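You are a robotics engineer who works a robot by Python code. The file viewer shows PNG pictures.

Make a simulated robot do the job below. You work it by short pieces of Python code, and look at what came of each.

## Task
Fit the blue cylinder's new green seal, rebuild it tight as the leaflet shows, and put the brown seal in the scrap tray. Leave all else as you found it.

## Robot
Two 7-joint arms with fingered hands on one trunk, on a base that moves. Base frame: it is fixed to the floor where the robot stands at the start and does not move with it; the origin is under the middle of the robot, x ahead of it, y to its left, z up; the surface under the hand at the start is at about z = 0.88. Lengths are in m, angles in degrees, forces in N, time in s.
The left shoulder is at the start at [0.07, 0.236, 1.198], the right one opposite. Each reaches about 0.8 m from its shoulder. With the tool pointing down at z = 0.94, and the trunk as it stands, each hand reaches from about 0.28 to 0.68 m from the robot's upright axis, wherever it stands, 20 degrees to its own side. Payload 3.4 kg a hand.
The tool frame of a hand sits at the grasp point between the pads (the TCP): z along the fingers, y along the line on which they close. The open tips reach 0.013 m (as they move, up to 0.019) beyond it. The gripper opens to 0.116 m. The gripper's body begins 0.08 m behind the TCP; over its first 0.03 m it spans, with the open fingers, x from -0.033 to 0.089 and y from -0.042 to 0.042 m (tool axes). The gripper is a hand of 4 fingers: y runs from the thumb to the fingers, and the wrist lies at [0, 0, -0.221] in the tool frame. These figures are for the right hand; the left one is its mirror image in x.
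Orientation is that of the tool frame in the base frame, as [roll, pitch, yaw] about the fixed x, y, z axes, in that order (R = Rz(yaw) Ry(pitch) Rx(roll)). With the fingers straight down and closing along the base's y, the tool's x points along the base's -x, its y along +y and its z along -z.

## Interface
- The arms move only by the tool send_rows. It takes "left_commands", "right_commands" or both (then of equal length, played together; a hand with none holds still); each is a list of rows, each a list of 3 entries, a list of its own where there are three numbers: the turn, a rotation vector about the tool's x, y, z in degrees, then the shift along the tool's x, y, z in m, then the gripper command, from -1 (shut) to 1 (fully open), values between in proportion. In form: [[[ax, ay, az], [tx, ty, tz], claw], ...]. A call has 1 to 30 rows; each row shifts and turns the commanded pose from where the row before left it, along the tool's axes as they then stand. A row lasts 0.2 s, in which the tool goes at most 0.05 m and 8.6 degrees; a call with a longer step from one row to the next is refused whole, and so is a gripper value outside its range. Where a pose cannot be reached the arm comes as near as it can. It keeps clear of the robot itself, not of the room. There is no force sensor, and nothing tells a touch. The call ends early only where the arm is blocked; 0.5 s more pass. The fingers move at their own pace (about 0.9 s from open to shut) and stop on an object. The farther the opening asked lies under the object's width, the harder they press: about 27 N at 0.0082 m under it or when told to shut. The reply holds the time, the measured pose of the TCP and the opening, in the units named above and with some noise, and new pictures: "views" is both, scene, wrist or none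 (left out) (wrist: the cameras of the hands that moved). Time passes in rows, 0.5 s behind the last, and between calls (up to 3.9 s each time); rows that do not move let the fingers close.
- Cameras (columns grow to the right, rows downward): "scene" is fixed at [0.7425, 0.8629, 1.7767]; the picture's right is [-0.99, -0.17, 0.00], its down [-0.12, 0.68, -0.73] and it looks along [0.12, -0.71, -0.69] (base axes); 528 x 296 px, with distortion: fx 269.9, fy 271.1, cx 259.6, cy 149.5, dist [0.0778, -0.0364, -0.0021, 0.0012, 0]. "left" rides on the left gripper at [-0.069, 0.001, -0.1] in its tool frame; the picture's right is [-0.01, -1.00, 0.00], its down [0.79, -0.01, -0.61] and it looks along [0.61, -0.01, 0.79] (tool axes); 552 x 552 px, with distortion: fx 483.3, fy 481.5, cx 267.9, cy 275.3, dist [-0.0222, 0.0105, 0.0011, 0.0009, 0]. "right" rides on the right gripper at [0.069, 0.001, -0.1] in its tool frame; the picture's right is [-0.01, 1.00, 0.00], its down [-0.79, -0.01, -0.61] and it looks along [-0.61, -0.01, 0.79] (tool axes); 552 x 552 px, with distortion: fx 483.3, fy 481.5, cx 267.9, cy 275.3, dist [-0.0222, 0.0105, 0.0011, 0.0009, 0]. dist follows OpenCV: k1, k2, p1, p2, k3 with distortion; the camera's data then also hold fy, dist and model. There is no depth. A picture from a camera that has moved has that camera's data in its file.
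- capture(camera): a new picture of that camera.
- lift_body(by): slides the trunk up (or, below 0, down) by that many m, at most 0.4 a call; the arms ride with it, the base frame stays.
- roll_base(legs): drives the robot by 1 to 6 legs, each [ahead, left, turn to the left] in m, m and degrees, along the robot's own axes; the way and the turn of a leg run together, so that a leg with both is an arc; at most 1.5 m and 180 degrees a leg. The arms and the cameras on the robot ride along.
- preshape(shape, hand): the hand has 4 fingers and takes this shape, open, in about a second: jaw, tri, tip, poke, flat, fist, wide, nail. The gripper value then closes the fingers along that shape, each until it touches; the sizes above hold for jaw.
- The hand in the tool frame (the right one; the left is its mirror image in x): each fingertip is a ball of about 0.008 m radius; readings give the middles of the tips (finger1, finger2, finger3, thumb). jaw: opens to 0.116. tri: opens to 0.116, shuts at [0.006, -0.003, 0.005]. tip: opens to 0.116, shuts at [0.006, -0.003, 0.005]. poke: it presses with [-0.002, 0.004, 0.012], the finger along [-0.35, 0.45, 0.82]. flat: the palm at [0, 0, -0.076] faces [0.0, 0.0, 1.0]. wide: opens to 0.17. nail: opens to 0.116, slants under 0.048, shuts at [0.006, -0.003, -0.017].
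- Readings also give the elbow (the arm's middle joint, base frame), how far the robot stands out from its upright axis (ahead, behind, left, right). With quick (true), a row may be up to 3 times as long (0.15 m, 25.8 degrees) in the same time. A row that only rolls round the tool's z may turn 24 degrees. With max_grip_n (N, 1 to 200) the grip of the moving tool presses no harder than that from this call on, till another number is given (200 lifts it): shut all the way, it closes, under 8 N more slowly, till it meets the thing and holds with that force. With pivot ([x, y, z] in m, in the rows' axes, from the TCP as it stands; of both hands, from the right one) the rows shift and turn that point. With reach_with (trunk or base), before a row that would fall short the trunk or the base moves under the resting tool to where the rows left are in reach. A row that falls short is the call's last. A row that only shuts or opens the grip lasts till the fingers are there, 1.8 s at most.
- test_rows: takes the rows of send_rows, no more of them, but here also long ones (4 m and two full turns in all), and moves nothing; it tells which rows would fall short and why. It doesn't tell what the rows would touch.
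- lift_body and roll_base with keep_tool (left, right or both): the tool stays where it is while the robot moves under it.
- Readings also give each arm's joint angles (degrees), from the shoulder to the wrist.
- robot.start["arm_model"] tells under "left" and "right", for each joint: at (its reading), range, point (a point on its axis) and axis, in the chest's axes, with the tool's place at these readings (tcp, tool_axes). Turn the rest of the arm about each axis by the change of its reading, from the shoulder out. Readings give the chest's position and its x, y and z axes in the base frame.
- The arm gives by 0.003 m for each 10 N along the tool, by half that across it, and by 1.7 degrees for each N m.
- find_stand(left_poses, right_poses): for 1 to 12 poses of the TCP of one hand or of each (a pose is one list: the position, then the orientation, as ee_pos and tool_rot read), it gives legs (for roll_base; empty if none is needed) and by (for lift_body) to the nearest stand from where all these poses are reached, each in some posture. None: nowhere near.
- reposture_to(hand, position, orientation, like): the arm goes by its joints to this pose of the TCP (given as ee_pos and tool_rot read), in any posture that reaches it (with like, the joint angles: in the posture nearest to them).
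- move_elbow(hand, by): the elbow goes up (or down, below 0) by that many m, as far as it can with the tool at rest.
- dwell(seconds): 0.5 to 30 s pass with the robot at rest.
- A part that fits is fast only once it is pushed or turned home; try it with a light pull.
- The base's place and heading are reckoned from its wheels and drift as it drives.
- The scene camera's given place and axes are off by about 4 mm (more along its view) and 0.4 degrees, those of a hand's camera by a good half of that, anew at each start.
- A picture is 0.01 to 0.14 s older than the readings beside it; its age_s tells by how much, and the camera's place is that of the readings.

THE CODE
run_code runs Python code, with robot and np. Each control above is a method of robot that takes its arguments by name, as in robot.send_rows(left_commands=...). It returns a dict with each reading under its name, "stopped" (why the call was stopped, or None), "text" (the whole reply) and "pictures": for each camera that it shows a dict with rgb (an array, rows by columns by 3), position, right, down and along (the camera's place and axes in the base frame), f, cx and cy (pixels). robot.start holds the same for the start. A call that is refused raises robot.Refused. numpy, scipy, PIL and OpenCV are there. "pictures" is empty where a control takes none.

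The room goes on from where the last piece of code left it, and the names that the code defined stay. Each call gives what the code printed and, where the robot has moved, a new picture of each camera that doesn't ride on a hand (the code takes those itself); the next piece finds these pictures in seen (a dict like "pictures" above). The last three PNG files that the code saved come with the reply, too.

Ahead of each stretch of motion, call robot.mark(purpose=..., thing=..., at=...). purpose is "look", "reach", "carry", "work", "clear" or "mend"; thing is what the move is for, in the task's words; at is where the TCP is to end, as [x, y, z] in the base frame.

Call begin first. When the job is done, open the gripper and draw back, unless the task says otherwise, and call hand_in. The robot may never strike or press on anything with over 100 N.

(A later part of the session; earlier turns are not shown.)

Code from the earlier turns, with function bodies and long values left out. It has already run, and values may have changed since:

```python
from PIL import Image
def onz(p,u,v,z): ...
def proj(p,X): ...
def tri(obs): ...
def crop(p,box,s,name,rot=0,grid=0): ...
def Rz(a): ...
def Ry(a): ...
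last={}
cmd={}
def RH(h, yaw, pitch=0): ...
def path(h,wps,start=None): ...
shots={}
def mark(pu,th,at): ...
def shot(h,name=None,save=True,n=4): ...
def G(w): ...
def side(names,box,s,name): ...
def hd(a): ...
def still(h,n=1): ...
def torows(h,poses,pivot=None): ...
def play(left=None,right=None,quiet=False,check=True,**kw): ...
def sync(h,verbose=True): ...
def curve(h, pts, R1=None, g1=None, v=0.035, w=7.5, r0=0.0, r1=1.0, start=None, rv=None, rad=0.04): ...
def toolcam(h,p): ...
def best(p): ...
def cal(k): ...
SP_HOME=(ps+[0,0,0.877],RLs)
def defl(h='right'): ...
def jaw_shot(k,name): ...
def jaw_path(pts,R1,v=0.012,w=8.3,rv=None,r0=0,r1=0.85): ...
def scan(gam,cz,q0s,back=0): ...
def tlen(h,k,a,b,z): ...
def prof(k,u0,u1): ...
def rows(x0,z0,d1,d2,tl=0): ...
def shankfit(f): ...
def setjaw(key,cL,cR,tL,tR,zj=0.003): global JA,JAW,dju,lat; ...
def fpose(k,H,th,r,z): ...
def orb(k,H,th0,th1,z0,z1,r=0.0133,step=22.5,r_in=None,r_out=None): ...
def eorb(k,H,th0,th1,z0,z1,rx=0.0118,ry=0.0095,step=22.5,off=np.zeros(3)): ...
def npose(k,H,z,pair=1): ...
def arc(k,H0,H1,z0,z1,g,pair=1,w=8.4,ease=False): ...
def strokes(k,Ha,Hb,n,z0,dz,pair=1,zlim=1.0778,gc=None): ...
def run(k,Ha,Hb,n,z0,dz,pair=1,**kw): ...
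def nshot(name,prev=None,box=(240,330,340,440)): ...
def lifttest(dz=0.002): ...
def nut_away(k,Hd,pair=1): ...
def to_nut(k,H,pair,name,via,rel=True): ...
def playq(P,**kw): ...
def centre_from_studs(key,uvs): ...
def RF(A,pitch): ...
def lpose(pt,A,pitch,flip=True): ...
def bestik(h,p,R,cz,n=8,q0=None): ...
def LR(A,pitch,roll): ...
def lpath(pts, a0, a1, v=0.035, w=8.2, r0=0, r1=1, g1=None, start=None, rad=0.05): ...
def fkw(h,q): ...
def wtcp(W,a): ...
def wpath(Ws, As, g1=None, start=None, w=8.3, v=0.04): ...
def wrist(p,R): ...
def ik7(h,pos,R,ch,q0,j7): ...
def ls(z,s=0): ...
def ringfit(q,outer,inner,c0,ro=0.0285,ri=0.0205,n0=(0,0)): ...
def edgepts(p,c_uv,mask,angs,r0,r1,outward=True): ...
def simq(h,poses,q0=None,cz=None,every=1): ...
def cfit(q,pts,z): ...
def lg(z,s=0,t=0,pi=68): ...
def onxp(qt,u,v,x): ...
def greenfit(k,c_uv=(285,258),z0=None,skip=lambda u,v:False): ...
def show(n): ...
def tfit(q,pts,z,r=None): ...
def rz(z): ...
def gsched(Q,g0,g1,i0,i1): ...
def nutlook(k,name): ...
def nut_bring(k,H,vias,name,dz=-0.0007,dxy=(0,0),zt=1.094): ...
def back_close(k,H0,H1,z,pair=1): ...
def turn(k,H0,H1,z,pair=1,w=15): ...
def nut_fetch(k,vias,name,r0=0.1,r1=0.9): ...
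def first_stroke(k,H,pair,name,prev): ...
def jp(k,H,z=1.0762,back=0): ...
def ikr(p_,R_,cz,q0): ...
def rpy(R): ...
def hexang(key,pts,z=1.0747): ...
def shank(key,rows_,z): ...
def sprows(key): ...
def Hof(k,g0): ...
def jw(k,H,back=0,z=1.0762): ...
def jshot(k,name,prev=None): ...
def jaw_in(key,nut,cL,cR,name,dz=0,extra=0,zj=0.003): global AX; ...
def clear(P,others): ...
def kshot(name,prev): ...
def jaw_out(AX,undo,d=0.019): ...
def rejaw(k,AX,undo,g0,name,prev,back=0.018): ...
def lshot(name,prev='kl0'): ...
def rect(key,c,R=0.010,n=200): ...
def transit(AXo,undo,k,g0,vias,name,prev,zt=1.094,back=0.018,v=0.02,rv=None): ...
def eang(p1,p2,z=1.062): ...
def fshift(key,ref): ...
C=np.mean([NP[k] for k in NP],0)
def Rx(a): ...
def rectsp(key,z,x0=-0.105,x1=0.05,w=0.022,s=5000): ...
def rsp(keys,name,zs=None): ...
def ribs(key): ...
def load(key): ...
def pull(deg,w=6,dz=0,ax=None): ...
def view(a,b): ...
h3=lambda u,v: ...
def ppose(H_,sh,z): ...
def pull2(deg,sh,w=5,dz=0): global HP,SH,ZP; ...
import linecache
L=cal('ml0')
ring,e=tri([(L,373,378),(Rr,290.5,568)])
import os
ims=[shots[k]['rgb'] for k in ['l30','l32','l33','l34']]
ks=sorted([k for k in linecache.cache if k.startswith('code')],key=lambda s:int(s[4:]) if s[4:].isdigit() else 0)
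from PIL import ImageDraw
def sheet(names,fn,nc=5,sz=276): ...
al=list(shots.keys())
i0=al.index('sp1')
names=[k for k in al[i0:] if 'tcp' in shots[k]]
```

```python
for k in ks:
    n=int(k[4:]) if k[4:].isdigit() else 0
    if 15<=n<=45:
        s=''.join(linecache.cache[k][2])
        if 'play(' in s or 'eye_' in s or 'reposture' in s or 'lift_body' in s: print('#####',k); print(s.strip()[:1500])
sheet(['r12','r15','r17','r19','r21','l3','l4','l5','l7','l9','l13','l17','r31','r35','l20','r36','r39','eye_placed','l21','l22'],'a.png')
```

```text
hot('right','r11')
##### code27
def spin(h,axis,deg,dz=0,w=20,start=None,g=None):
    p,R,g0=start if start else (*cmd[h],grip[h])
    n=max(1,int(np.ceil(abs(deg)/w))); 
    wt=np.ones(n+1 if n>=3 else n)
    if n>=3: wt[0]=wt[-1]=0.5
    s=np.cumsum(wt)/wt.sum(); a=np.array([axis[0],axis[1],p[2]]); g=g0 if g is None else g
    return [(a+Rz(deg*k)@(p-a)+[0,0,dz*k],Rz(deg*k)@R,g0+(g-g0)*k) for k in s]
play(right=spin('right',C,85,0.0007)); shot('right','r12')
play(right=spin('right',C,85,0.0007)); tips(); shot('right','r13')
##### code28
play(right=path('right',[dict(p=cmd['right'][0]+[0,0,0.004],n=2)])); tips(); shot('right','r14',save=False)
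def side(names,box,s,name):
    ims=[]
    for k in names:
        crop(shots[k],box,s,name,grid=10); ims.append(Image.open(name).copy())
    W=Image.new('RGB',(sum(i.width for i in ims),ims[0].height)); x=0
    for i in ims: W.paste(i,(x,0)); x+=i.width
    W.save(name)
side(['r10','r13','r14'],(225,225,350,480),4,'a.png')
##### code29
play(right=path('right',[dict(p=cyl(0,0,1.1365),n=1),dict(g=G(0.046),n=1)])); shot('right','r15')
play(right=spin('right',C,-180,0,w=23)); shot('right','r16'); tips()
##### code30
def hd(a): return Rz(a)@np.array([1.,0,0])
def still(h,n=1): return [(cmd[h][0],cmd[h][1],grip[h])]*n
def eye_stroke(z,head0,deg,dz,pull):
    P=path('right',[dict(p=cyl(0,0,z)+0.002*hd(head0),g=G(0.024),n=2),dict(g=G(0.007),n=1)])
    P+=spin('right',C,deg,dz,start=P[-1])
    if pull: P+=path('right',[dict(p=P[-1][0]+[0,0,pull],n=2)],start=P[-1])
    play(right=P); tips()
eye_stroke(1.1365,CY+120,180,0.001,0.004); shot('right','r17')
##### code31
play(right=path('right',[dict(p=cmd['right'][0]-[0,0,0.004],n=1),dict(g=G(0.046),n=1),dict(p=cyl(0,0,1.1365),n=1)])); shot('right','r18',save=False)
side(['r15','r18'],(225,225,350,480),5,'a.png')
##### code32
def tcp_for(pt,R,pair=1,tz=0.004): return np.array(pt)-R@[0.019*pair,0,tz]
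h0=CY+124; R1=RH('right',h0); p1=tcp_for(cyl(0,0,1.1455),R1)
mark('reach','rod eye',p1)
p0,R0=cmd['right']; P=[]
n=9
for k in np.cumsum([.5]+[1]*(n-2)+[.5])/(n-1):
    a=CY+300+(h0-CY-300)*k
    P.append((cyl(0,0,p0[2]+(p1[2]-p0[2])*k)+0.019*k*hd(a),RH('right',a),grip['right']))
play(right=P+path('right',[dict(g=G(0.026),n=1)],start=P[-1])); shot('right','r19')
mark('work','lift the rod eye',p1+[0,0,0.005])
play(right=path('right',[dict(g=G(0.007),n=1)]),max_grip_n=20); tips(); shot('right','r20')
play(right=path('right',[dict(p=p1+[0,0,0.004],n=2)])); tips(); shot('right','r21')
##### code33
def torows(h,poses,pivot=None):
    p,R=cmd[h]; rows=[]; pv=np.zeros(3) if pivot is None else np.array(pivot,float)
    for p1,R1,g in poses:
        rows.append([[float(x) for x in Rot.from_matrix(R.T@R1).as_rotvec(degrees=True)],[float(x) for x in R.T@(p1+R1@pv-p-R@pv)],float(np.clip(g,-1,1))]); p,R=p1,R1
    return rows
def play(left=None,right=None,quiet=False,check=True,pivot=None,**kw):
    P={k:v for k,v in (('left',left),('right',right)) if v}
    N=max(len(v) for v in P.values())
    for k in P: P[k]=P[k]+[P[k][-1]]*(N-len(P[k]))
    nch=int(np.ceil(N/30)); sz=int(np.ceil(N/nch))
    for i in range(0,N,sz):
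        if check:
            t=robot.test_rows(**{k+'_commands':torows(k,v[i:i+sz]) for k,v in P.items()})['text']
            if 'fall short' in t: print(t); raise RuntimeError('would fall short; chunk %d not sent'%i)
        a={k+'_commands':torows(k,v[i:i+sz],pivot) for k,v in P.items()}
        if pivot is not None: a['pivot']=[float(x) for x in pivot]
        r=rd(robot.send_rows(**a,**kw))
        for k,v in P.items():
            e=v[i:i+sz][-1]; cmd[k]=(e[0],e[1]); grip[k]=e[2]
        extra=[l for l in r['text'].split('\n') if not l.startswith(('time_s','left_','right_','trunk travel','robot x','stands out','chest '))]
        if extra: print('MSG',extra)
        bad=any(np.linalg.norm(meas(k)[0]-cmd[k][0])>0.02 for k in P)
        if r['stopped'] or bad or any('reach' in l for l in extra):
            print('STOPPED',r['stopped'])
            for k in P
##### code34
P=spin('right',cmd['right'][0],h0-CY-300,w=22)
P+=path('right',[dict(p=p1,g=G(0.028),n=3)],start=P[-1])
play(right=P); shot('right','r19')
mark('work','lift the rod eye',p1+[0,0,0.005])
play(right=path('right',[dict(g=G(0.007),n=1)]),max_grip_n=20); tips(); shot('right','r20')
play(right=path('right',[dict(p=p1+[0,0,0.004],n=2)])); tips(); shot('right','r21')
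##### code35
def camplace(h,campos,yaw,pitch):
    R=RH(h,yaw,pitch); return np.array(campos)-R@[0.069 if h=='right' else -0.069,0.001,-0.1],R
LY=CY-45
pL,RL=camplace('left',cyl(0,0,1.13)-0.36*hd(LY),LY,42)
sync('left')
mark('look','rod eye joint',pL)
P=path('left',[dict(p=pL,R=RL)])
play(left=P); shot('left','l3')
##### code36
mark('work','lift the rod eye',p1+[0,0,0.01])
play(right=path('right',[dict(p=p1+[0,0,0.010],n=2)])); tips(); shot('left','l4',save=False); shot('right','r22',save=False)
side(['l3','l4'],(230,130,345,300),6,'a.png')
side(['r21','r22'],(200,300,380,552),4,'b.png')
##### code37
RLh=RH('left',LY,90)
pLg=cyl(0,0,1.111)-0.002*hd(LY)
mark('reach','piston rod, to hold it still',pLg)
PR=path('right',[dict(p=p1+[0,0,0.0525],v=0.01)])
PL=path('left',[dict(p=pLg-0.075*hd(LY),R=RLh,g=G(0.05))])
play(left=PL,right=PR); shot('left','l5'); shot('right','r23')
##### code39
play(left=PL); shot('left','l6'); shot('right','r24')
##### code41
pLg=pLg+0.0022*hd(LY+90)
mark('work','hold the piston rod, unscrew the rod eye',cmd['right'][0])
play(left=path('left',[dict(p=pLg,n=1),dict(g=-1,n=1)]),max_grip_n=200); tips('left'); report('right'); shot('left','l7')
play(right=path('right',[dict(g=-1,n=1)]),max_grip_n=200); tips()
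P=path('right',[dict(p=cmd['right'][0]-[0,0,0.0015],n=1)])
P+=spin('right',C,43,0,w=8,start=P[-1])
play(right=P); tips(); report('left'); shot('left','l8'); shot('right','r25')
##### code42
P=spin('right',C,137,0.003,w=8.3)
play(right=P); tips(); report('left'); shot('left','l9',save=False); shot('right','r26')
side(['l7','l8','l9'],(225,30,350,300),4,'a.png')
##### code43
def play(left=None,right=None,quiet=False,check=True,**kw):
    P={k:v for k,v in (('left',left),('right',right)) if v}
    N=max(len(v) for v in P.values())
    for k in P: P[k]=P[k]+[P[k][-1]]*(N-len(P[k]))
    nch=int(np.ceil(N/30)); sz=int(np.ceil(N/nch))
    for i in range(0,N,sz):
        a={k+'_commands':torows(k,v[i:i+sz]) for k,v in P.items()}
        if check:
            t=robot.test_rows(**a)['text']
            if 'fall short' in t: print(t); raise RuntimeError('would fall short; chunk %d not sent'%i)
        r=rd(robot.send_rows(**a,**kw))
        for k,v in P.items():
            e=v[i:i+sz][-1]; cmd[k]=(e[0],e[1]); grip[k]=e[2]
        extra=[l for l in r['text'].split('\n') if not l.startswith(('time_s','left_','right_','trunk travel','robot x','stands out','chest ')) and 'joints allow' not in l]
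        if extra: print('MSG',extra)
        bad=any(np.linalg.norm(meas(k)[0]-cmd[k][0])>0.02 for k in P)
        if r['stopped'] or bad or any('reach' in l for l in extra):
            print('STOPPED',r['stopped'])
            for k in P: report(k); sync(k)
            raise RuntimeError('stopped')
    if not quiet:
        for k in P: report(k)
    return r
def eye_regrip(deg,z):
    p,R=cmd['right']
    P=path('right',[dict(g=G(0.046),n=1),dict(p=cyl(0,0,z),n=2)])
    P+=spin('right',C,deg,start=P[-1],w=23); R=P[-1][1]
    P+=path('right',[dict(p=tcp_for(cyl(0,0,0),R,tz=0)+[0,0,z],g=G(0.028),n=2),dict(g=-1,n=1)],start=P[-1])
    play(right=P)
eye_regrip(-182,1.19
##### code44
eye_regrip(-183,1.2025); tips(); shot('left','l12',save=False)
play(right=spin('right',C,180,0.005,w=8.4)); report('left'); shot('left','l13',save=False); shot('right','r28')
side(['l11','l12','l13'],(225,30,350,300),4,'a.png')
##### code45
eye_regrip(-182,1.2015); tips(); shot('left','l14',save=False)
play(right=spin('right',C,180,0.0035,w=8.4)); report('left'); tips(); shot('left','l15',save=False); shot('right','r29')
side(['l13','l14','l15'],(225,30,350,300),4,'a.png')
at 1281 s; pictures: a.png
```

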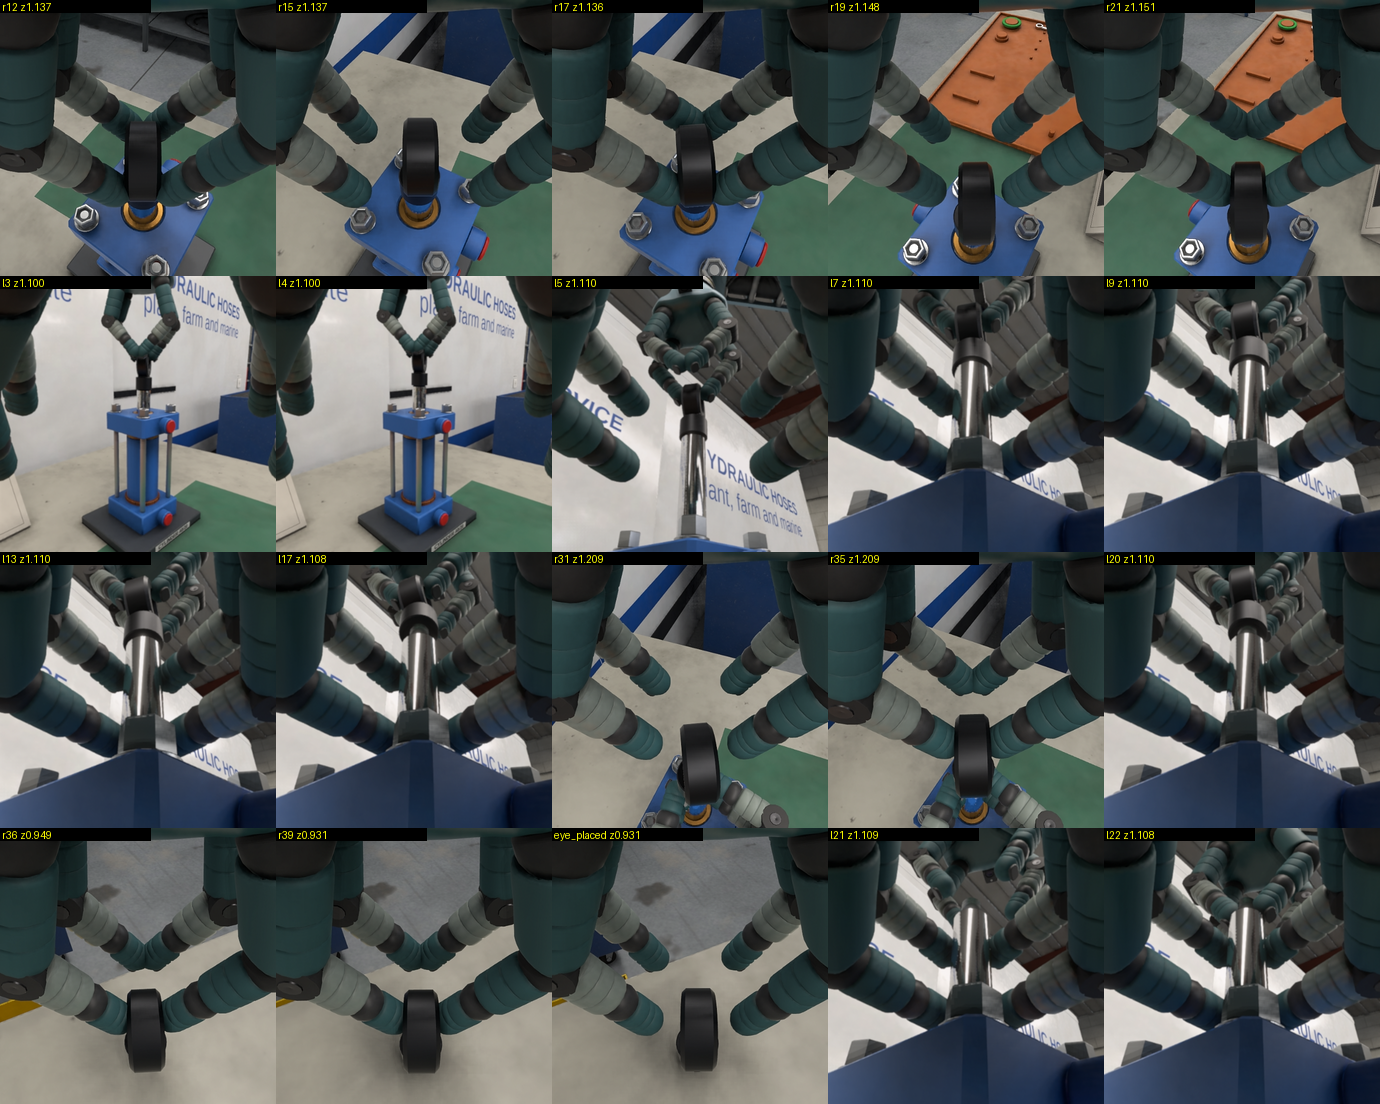

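```python
Jc=np.array([0.7457,-0.1865,1.0745]); RM=ring-0.0045*(np.cos(np.radians(18.6))*np.array([0,0,1.])+np.sin(np.radians(18.6))*hd(115.9))
dsp=(RM-Jc)/np.linalg.norm(RM-Jc); HS=np.degrees(np.arctan2(-dsp[1],-dsp[0])); PS=np.degrees(np.arcsin(-dsp[2])); print(HS,PS)
RLg=RH('left',HS,PS); nsp=-RLg[:,2]; print(RLg[:,0],dsp)
pLs=Jc+0.099*dsp+0.005*nsp; print(pLs)
sync('left'); sync('right')
p0=cmd['right'][0]; RW=RH('right',38); pW=np.array([0.575,-0.215,1.11])
PR=curve('right',[p0+[-0.008,0.003,0.04],[0.62,-0.14,1.125],pW],RW,g1=G(0.06),v=0.025,w=8.4,r0=0.15,r1=1.0,rad=0.03)
PL=still('left',5)+curve('left',[pLs+0.10*nsp+[0.01,0.02,0],pLs+0.03*nsp],RLg,g1=G(0.028),v=0.025,w=7,r1=0.8)
print(len(PR),len(PL))
print(robot.test_rows(left_commands=torows('left',PL+[PL[-1]]*max(0,len(PR)-len(PL))),right_commands=torows('right',PR+[PR[-1]]*max(0,len(PL)-len(PR))))['text'])
for i in range(max(len(PR),len(PL))):
    a=PR[min(i,len(PR)-1)]; b=PL[min(i,len(PL)-1)]
    print(i,a[0].round(3),b[0].round(3),'d',np.linalg.norm(a[0]-b[0]).round(3),'rod',np.linalg.norm((a[0]-C)[:2]).round(3))
print(last['left_elbow'],last['right_elbow'])
```

```text
-64.13540277765838 18.75525569380697
[ 0.4130815  -0.85204724  0.32152633] [-0.4130815   0.85204724 -0.32152633]
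[ 0.70410361 -0.10070073  1.0474034 ]
sync left drift [0. 0. 0.] [0. 0. 0.] meas-aim [0.1 0.3 0.7]
sync right drift [0.2 0.5 0. ] [-0.03 -0.01 -0.01] meas-aim [ 0.9 -0.3 -0. ]
17 20
every row is in reach
left fingertips at the last pose, as now bent (base frame): [[0.648, -0.099, 1.065], [0.663, -0.131, 1.079], [0.753, -0.087, 1.079], [0.738, -0.055, 1.065]]
right fingertips at the last pose, as now bent (base frame): [[0.552, -0.217, 1.105], [0.582, -0.194, 1.106], [0.597, -0.213, 1.105], [0.568, -0.236, 1.106]]
0 [ 0.704 -0.104  1.079] [0.84  0.15  1.176] d 0.304 rod 0.091
1 [ 0.702 -0.103  1.088] [0.84  0.15  1.176] d 0.301 rod 0.092
2 [ 0.699 -0.102  1.102] [0.84  0.15  1.176] d 0.298 rod 0.093
3 [ 0.69  -0.105  1.112] [0.84  0.15  1.176] d 0.303 rod 0.091
4 [ 0.678 -0.11   1.117] [0.84  0.15  1.176] d 0.312 rod 0.089
5 [ 0.666 -0.117  1.119] [0.836 0.144 1.175] d 0.316 rod 0.088
6 [ 0.654 -0.123  1.121] [0.826 0.13  1.173] d 0.31 rod 0.089
7 [ 0.641 -0.129  1.122] [0.812 0.11  1.17 ] d 0.298 rod 0.092
8 [ 0.63  -0.137  1.123] [0.798 0.09  1.166] d 0.286 rod 0.095
9 [ 0.62  -0.146  1.123] [0.784 0.07  1.163] d 0.275 rod 0.099
10 [ 0.611 -0.157  1.121] [0.771 0.05  1.159] d 0.264 rod 0.102
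11 [ 0.603 -0.168  1.119] [0.757 0.03  1.156] d 0.253 rod 0.106
12 [ 0.596 -0.18   1.117] [0.743 0.01  1.153] d 0.243 rod 0.11
13 [ 0.589 -0.192  1.115] [ 0.729 -0.01   1.149] d 0.232 rod 0.116
14 [ 0.582 -0.203  1.112] [ 0.716 -0.03   1.145] d 0.221 rod 0.124
15 [ 0.577 -0.211  1.111] [ 0.705 -0.05   1.135] d 0.208 rod 0.129
16 [ 0.575 -0.215  1.11 ] [ 0.7   -0.066  1.118] d 0.195 rod 0.132
17 [ 0.575 -0.215  1.11 ] [ 0.7   -0.079  1.097] d 0.185 rod 0.132
18 [ 0.575 -0.215  1.11 ] [ 0.7   -0.088  1.082] d 0.18 rod 0.132
19 [ 0.575 -0.215  1.11 ] [ 0.7   -0.092  1.076] d 0.179 rod 0.132
[0.6247, 0.4351, 1.3679] [0.4341, -0.2514, 1.2797]
at 1281 s; pictures: scene
```

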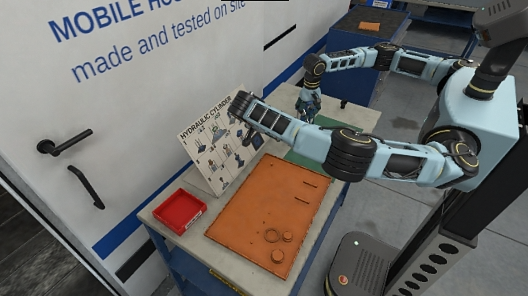

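```python
mark('mend','spanner, hanging on the nut: take it with the left hand',pLs)
play(left=PL,right=PR); sync('left'); sync('right')
pl=shot('left','ml1',n=8); pl['aim']=cmd['left']
pr=shot('right','mr1',n=8); pr['aim']=cmd['right']
```

```text
left pos [ 0.7    -0.0917  1.0768] err mm [0.1 0.3 1. ] deg [-0.1 -0.1 -0.1] w 0.0278 q [123.1, 0.5, -131.9, 83.9, -53.2, 42.2, 109.3] t 1286.3
right pos [ 0.5758 -0.2148  1.1102] err mm [0.8 0.2 0.2] deg [-0.2 -0.1 -0. ] w 0.0595 q [87.6, 54.0, -79.1, 108.7, 91.2, -98.9, -94.3] t 1286.3
sync left drift [-0.1  0.4  0.5] [-0.05 -0.01 -0.02] meas-aim [ 0.3 -0.1  0.5]
sync right drift [ 0.1 -0.1 -0.2] [-0.02  0.02 -0.  ] meas-aim [0.7 0.3 0.4]
at 1286 s; pictures: scene, ml1.png, mr1.png
```

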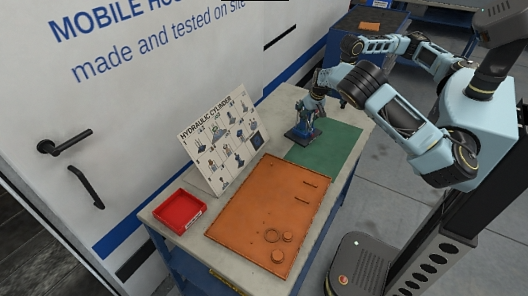

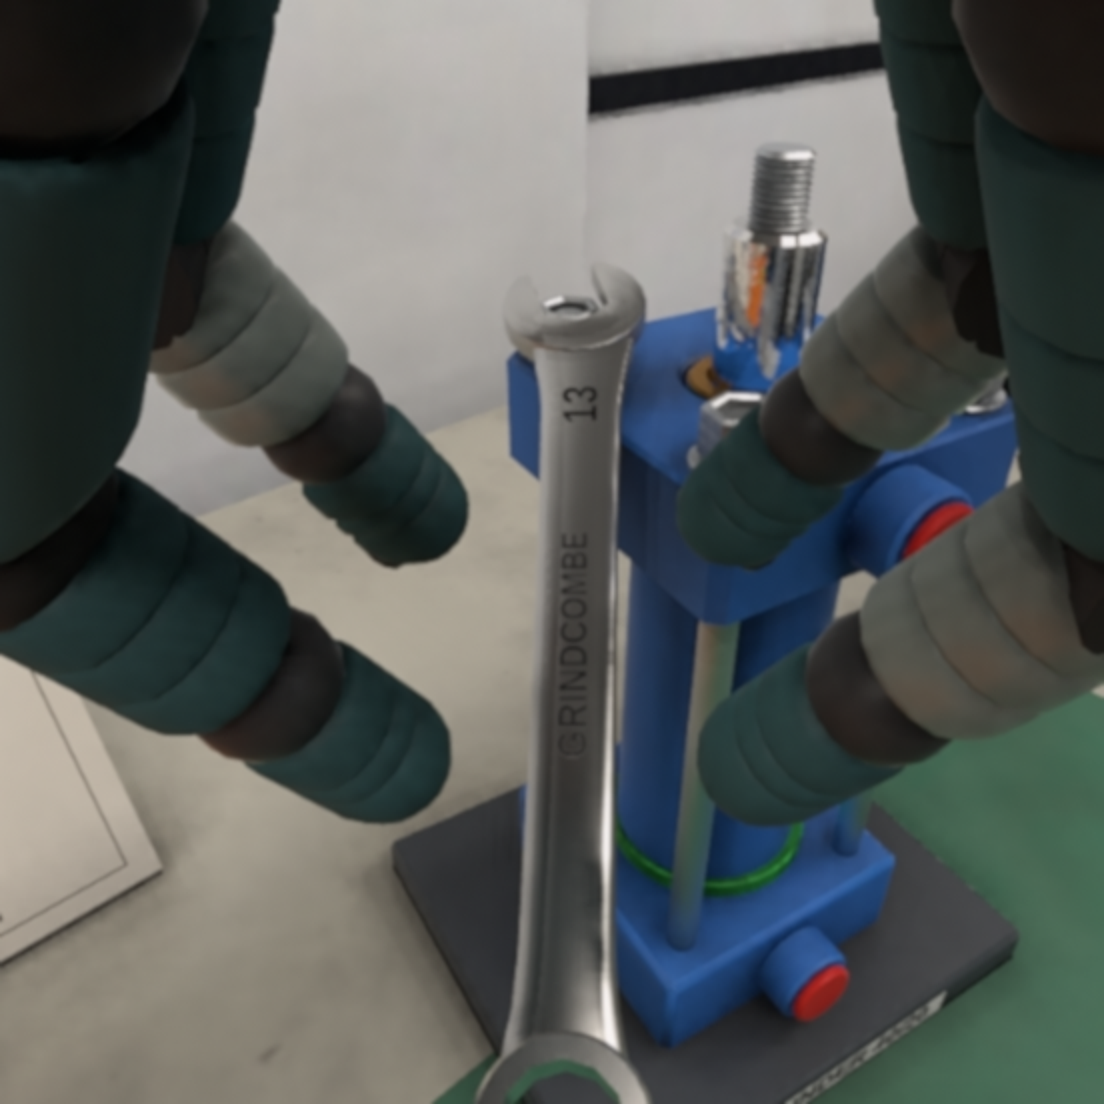

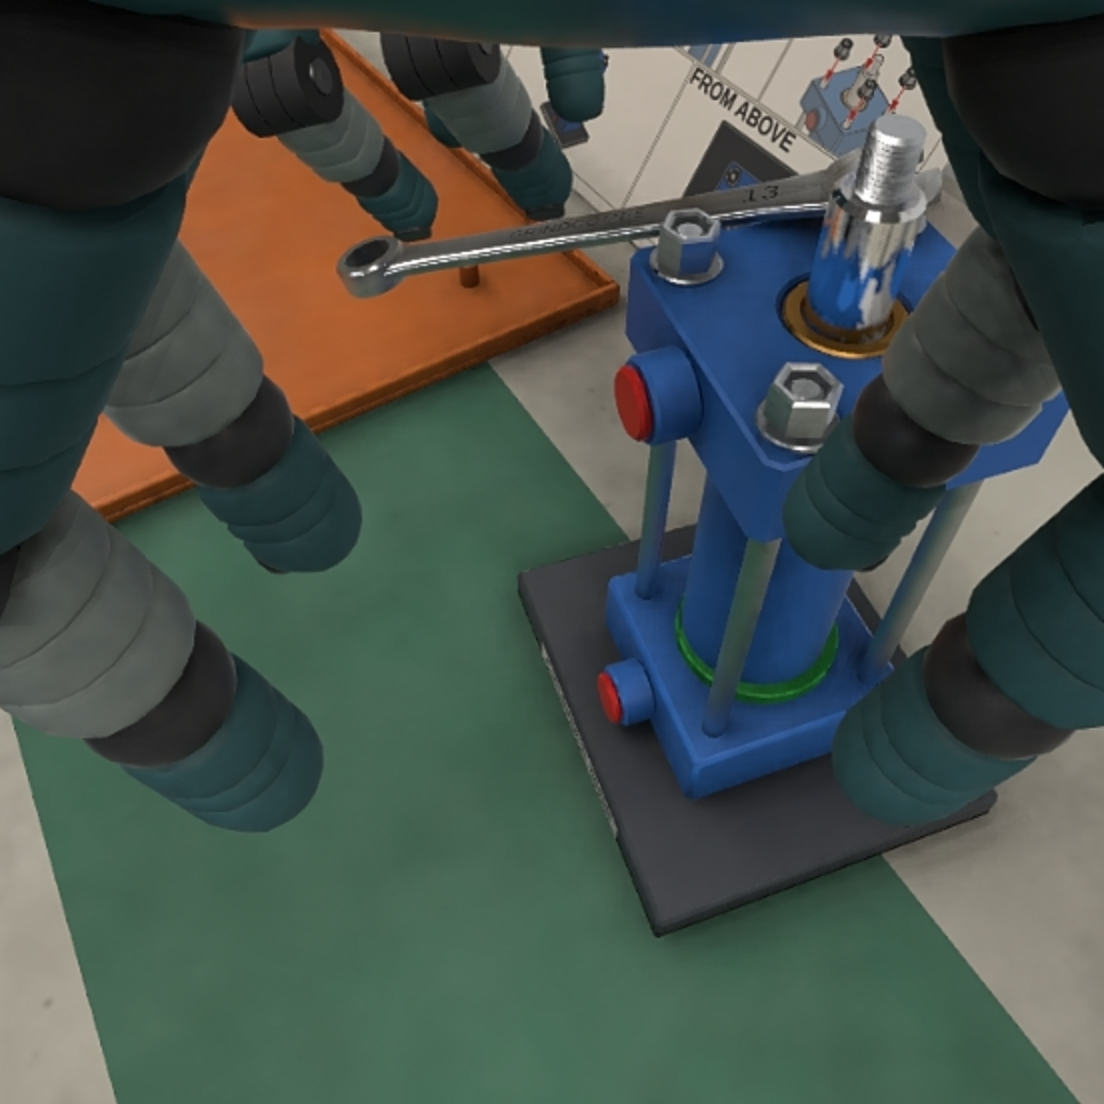

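```python
crop(pr,(160,40,400,160),6,'a.png',grid=10)
crop(pl,(240,180,340,400),6,'b.png',grid=10)
crop(shots['mr0'],(240,140,340,400),5,'c.png',grid=10)
L1=cal('ml1'); R1c=cal('mr1'); t,R=best(shots['ml1'])
for x in last['left_fingertips']: print(x,proj(R1c,t+R@np.array(x))[0].round(1),proj(L1,t+R@np.array(x))[0].round(1))
```

```text
[-0.0187, 0.0216, 0.0037] [202.   97.2] [377.9 374. ]
[0.0196, 0.022, 0.0064] [272.2  88.7] [363.2 255.9]
[0.0192, -0.0221, 0.0045] [288.   40.7] [208.2 251.6]
[-0.0195, -0.0214, 0.0043] [224.2  55.9] [194.3 376.9]
at 1286 s; pictures: a.png, b.png, c.png
```

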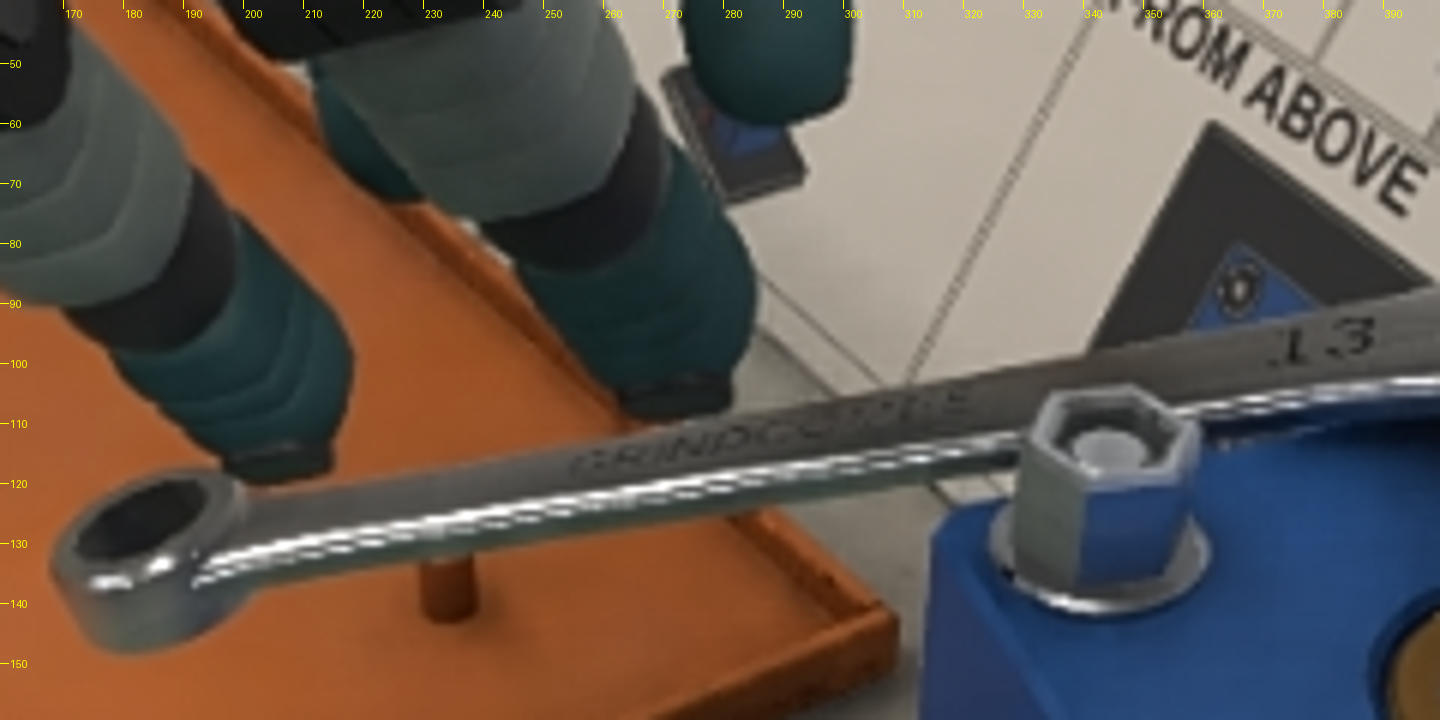

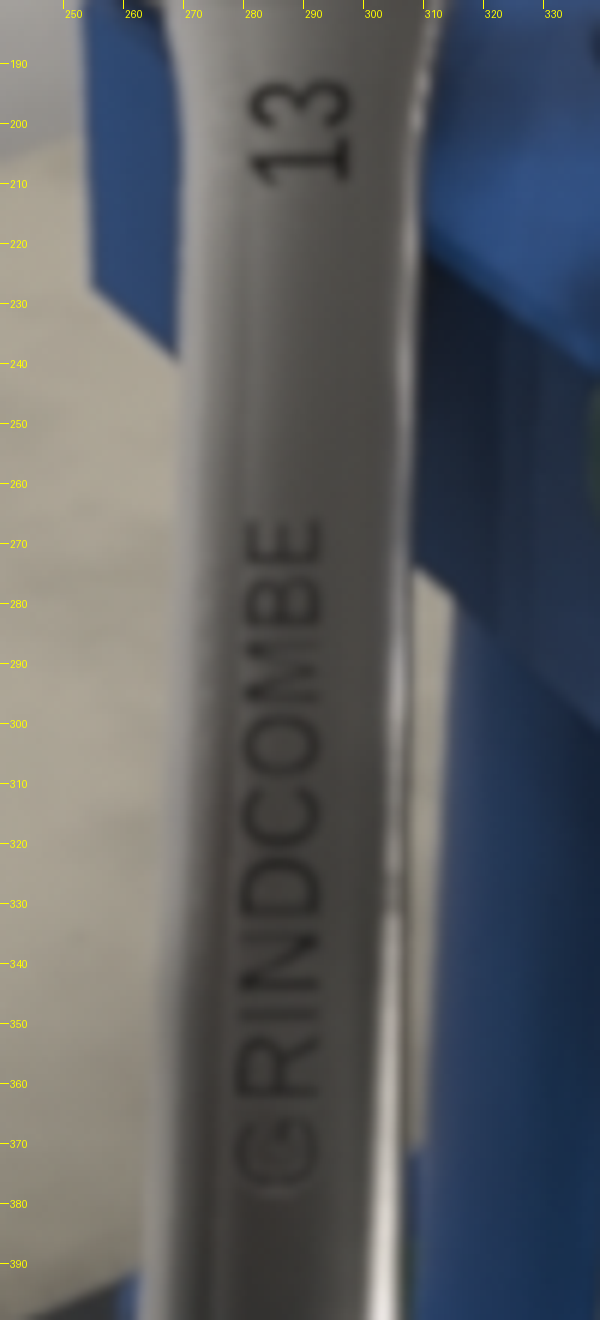

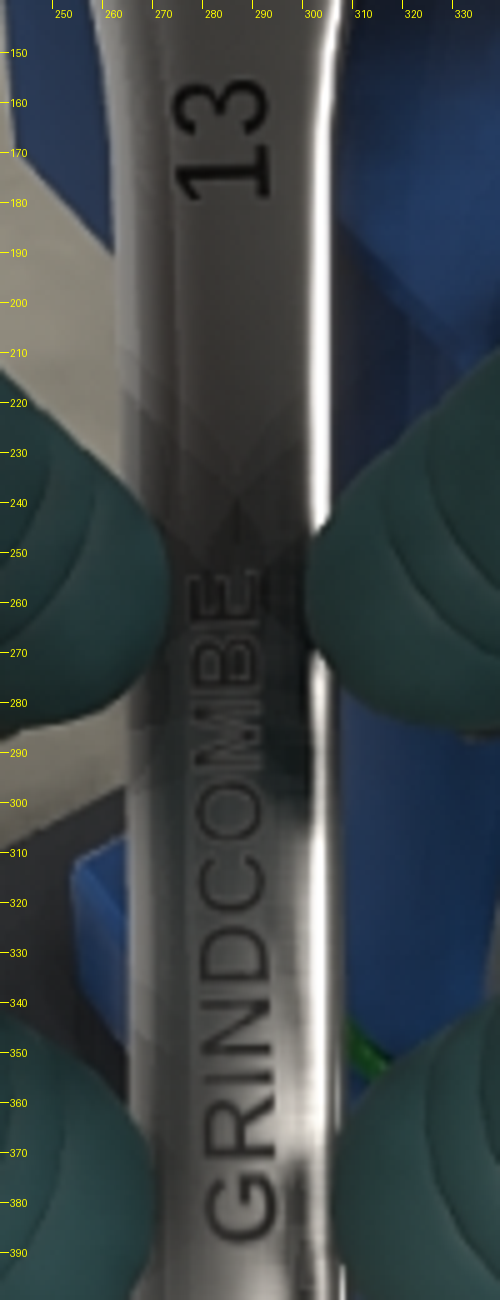

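```python
R0c=cal('mr0')
F={'13':((289.5,201.5),(380,96.3),(283.7,167.5)),'E':((286.7,266),(322.5,106.3),(284.3,253.5)),'G':((285.5,378.5),(254.5,116.8),(287.7,388.5))}
FX={}
for k,(a,b,c) in F.items():
    X,e=tri([(L1,*a),(R1c,*b)]); X2,e2=tri([(R0c,*c),(R1c,*b)]); FX[k]=(X+X2)/2
    print(k,(R.T@(X-t)*1000).round(1),e,'| rr',(R.T@(X2-t)*1000).round(1),e2)
X,e=tri([(L,373,378),(R1c,183,126)]); print('ring',(R.T@(X-t)*1000).round(1),e)
print(np.linalg.norm(FX['13']-FX['G']),np.linalg.norm(FX['E']-FX['G']))
crop(shots['k30'],(240,120,340,400),4,'a.png',grid=10); crop(shots['sp7'],(240,120,340,400),4,'b.png',grid=10)
side(['k30','sp7','k31','k33'],(240,120,340,400),4,'a.png')
print(shots['k30']['tcp'],shots['sp7']['tcp'],shots['k30']['tips'])
```

```text
13 [66.6  1.7 31.7] [array([1.3, 2.4]), array([ 1.1, -1.9])] | rr [66.2  2.2 32.1] [array([0.4, 0.8]), array([ 0.4, -0.5])]
E [35.4  0.7 32.4] [array([1.4, 2.3]), array([ 1. , -1.5])] | rr [35.4  1.4 32.4] [array([0.9, 1.7]), array([ 0.9, -0.7])]
G [-6.2 -0.  32.8] [array([-0.2, -0.2]), array([-0.1,  0.1])] | rr [-5.7  0.7 32.3] [array([0.1, 0.1]), array([ 0.1, -0. ])]
ring [-52.6  -0.3  30.5] [array([0.6, 0.1]), array([ 0.8, -0.2])]
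0.07237623440196525 0.04132346187155653
[0.6683 0.158  0.9017] [0.6718 0.1649 0.9012] [[0.0187, 0.012, 0.0024], [-0.0196, 0.0131, 0.0043], [-0.0199, -0.0135, 0.0042], [0.0182, -0.0131, 0.0045]]
at 1286 s; pictures: b.png, a.png
```

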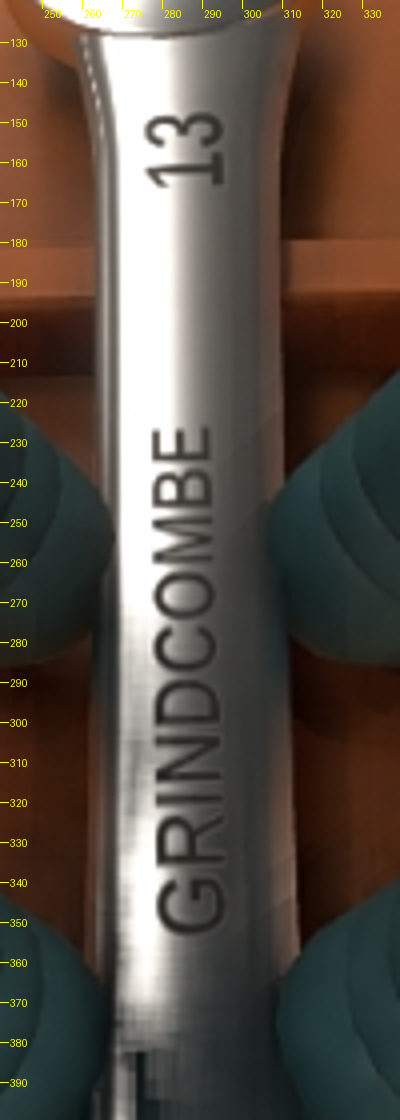

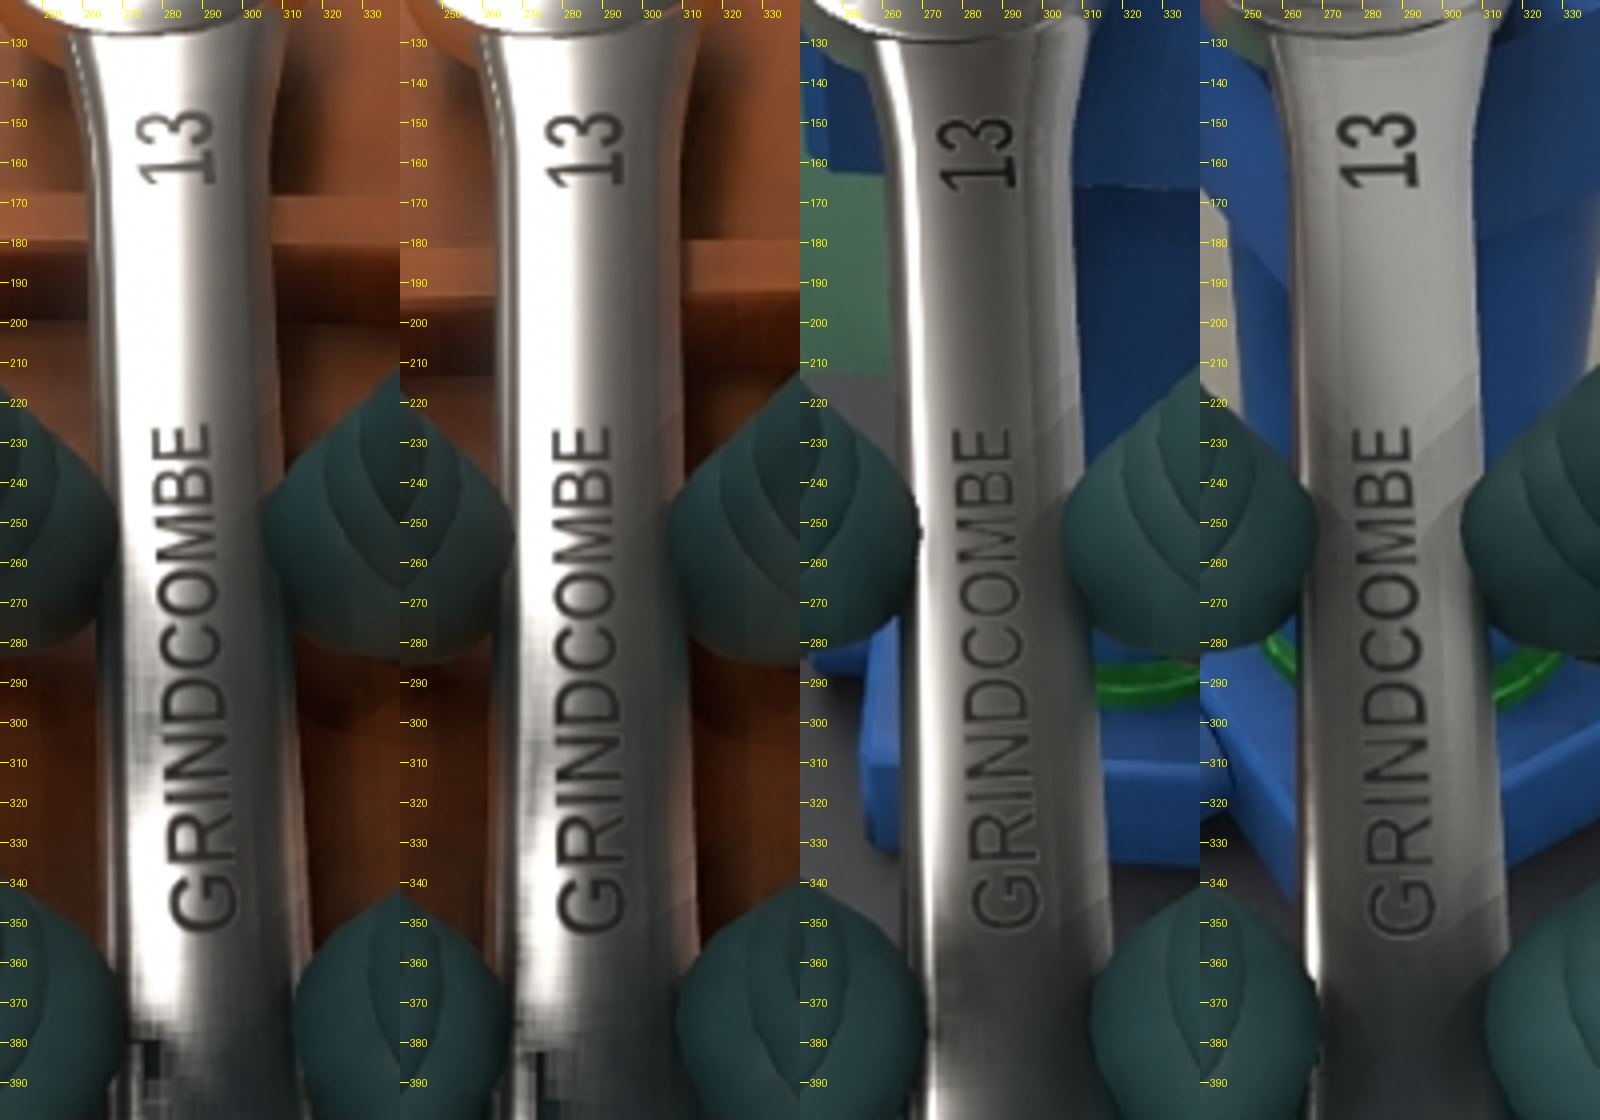

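```python
from scipy.optimize import brentq
def letz(k,a,c):
    p=shots[k]; q=toolcam(p['hand'],p)
    f=lambda z: np.linalg.norm(onz(q,*a,z)-onz(q,*c,z))-0.07238
    z=brentq(f,-0.03,0.08); return (onz(q,*a,z)*1000).round(1),(onz(q,*c,z)*1000).round(1)
print(letz('k30',(283,156.5),(290.5,352.7)))
print(letz('sp7',(285.3,157),(287.3,353)))
print(letz('ml1',(289.5,201.5),(285.5,378.5)))
side(['sp2','sp4','k29'],(240,120,340,420),4,'a.png')
print([shots[k]['tcp'][2] for k in ['sp2','sp3','sp4','sp5','sp6','sp7','k29','k30']])
print(R.T@(np.array([0.6932,-0.1417,1.062])-t))
print(onz(R1c,316,126,1.062),onz(L1,357,255,1.062))
```

```text
(array([-61.1,   0.8,   4. ]), array([11.2, -0.4,  4. ]))
(array([-61.2,   0.1,   4.3]), array([11.2,  0.4,  4.3]))
(array([63.6,  1.1, 27.5]), array([-8.8,  0. , 27.5]))
[np.float64(0.9002), np.float64(0.8999), np.float64(0.9018), np.float64(0.9034), np.float64(0.9011), np.float64(0.9012), np.float64(0.9012), np.float64(0.9017)]
[0.03574716 0.02753603 0.02728482]
[ 0.69424494 -0.14255178  1.062     ] [ 0.69704422 -0.14248109  1.062     ]
at 1286 s; pictures: a.png
```

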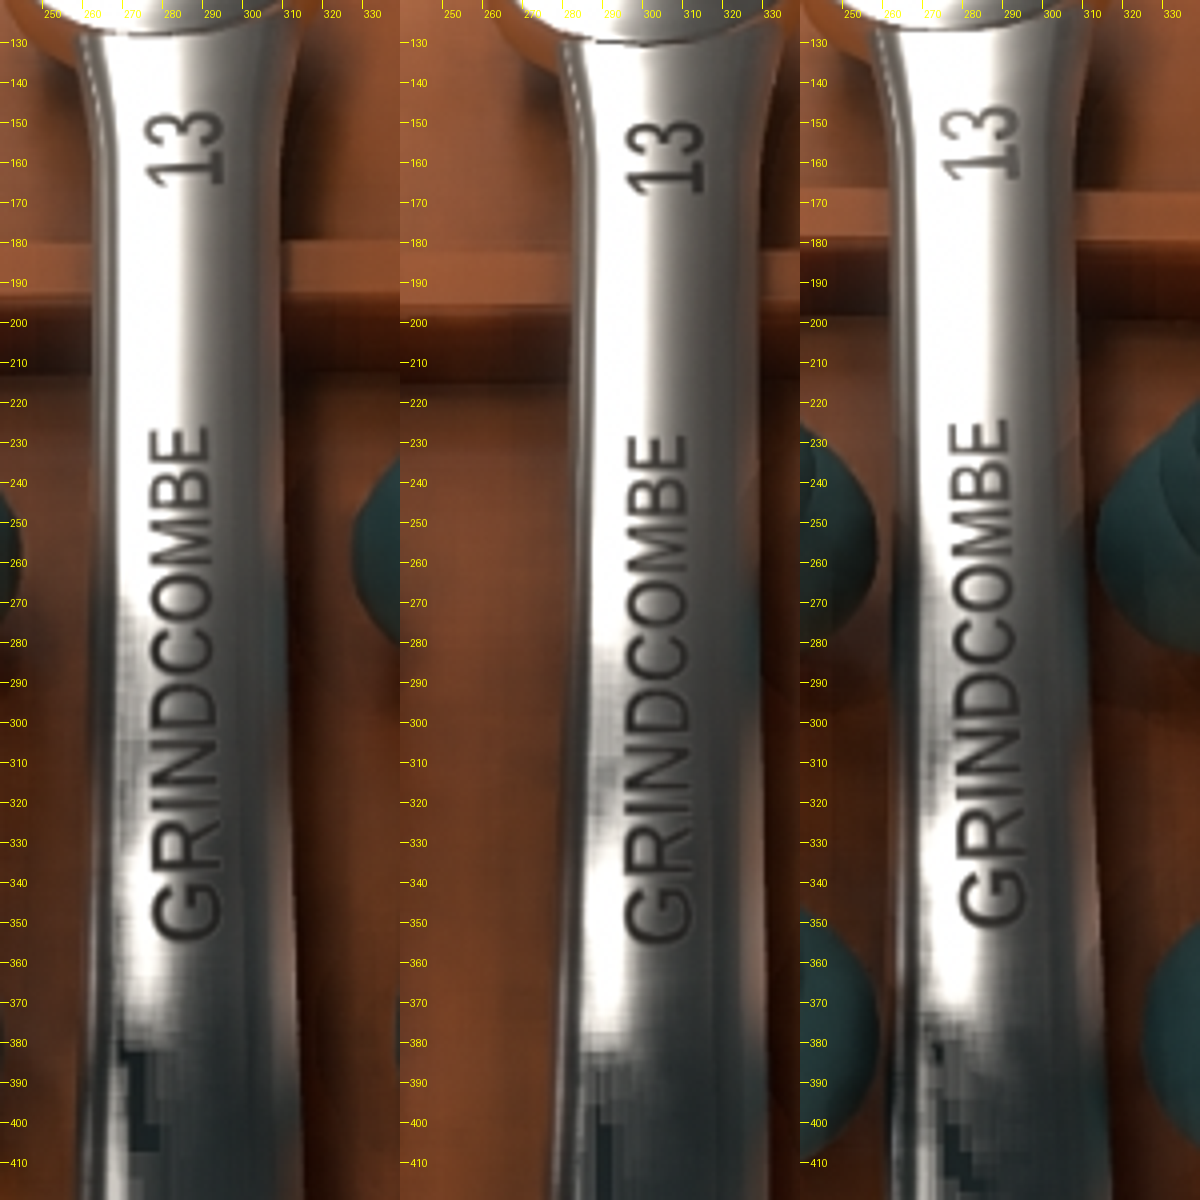

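```python
p0,R0=cmd['left']; t,R=best(shots['ml1'])
Rg=R0@Rz(1.2)@Ry(0.3)
pg=p0+R0@np.array([0.003,0.0001,0.0290])
play(left=path('left',[dict(p=pg,R=Rg,g=G(0.021),v=0.009)]))
pl=shot('left','ml2',n=8); pl['aim']=cmd['left']
pr=shot('right','mr2',n=8,save=False); pr['aim']=cmd['right']
crop(pr,(160,40,400,180),6,'a.png',grid=10)
print(letz('ml2',(289.5,201.5),(285.5,378.5)) if 0 else '', last['left_fingertips'])
L2=cal('ml2'); print({k:proj(L2,X)[0].round(1) for k,X in FX.items()})
```

```text
left pos [ 0.7042 -0.1035  1.0496] err mm [-0.8 -0.9 -0.2] deg [-0.   0.3  0. ] w 0.0209 q [118.6, -2.0, -133.0, 79.6, -54.4, 40.6, 107.8] t 1287.7
 [[-0.019, 0.019, 0.0051], [0.0192, 0.0191, 0.0053], [0.0188, -0.0194, 0.0052], [-0.0193, -0.0188, 0.005]]
{'13': array([287.9, 148.4]), 'E': array([286.8, 215.7]), 'G': array([286.5, 336.8])}
at 1288 s; pictures: scene, ml2.png, a.png
```

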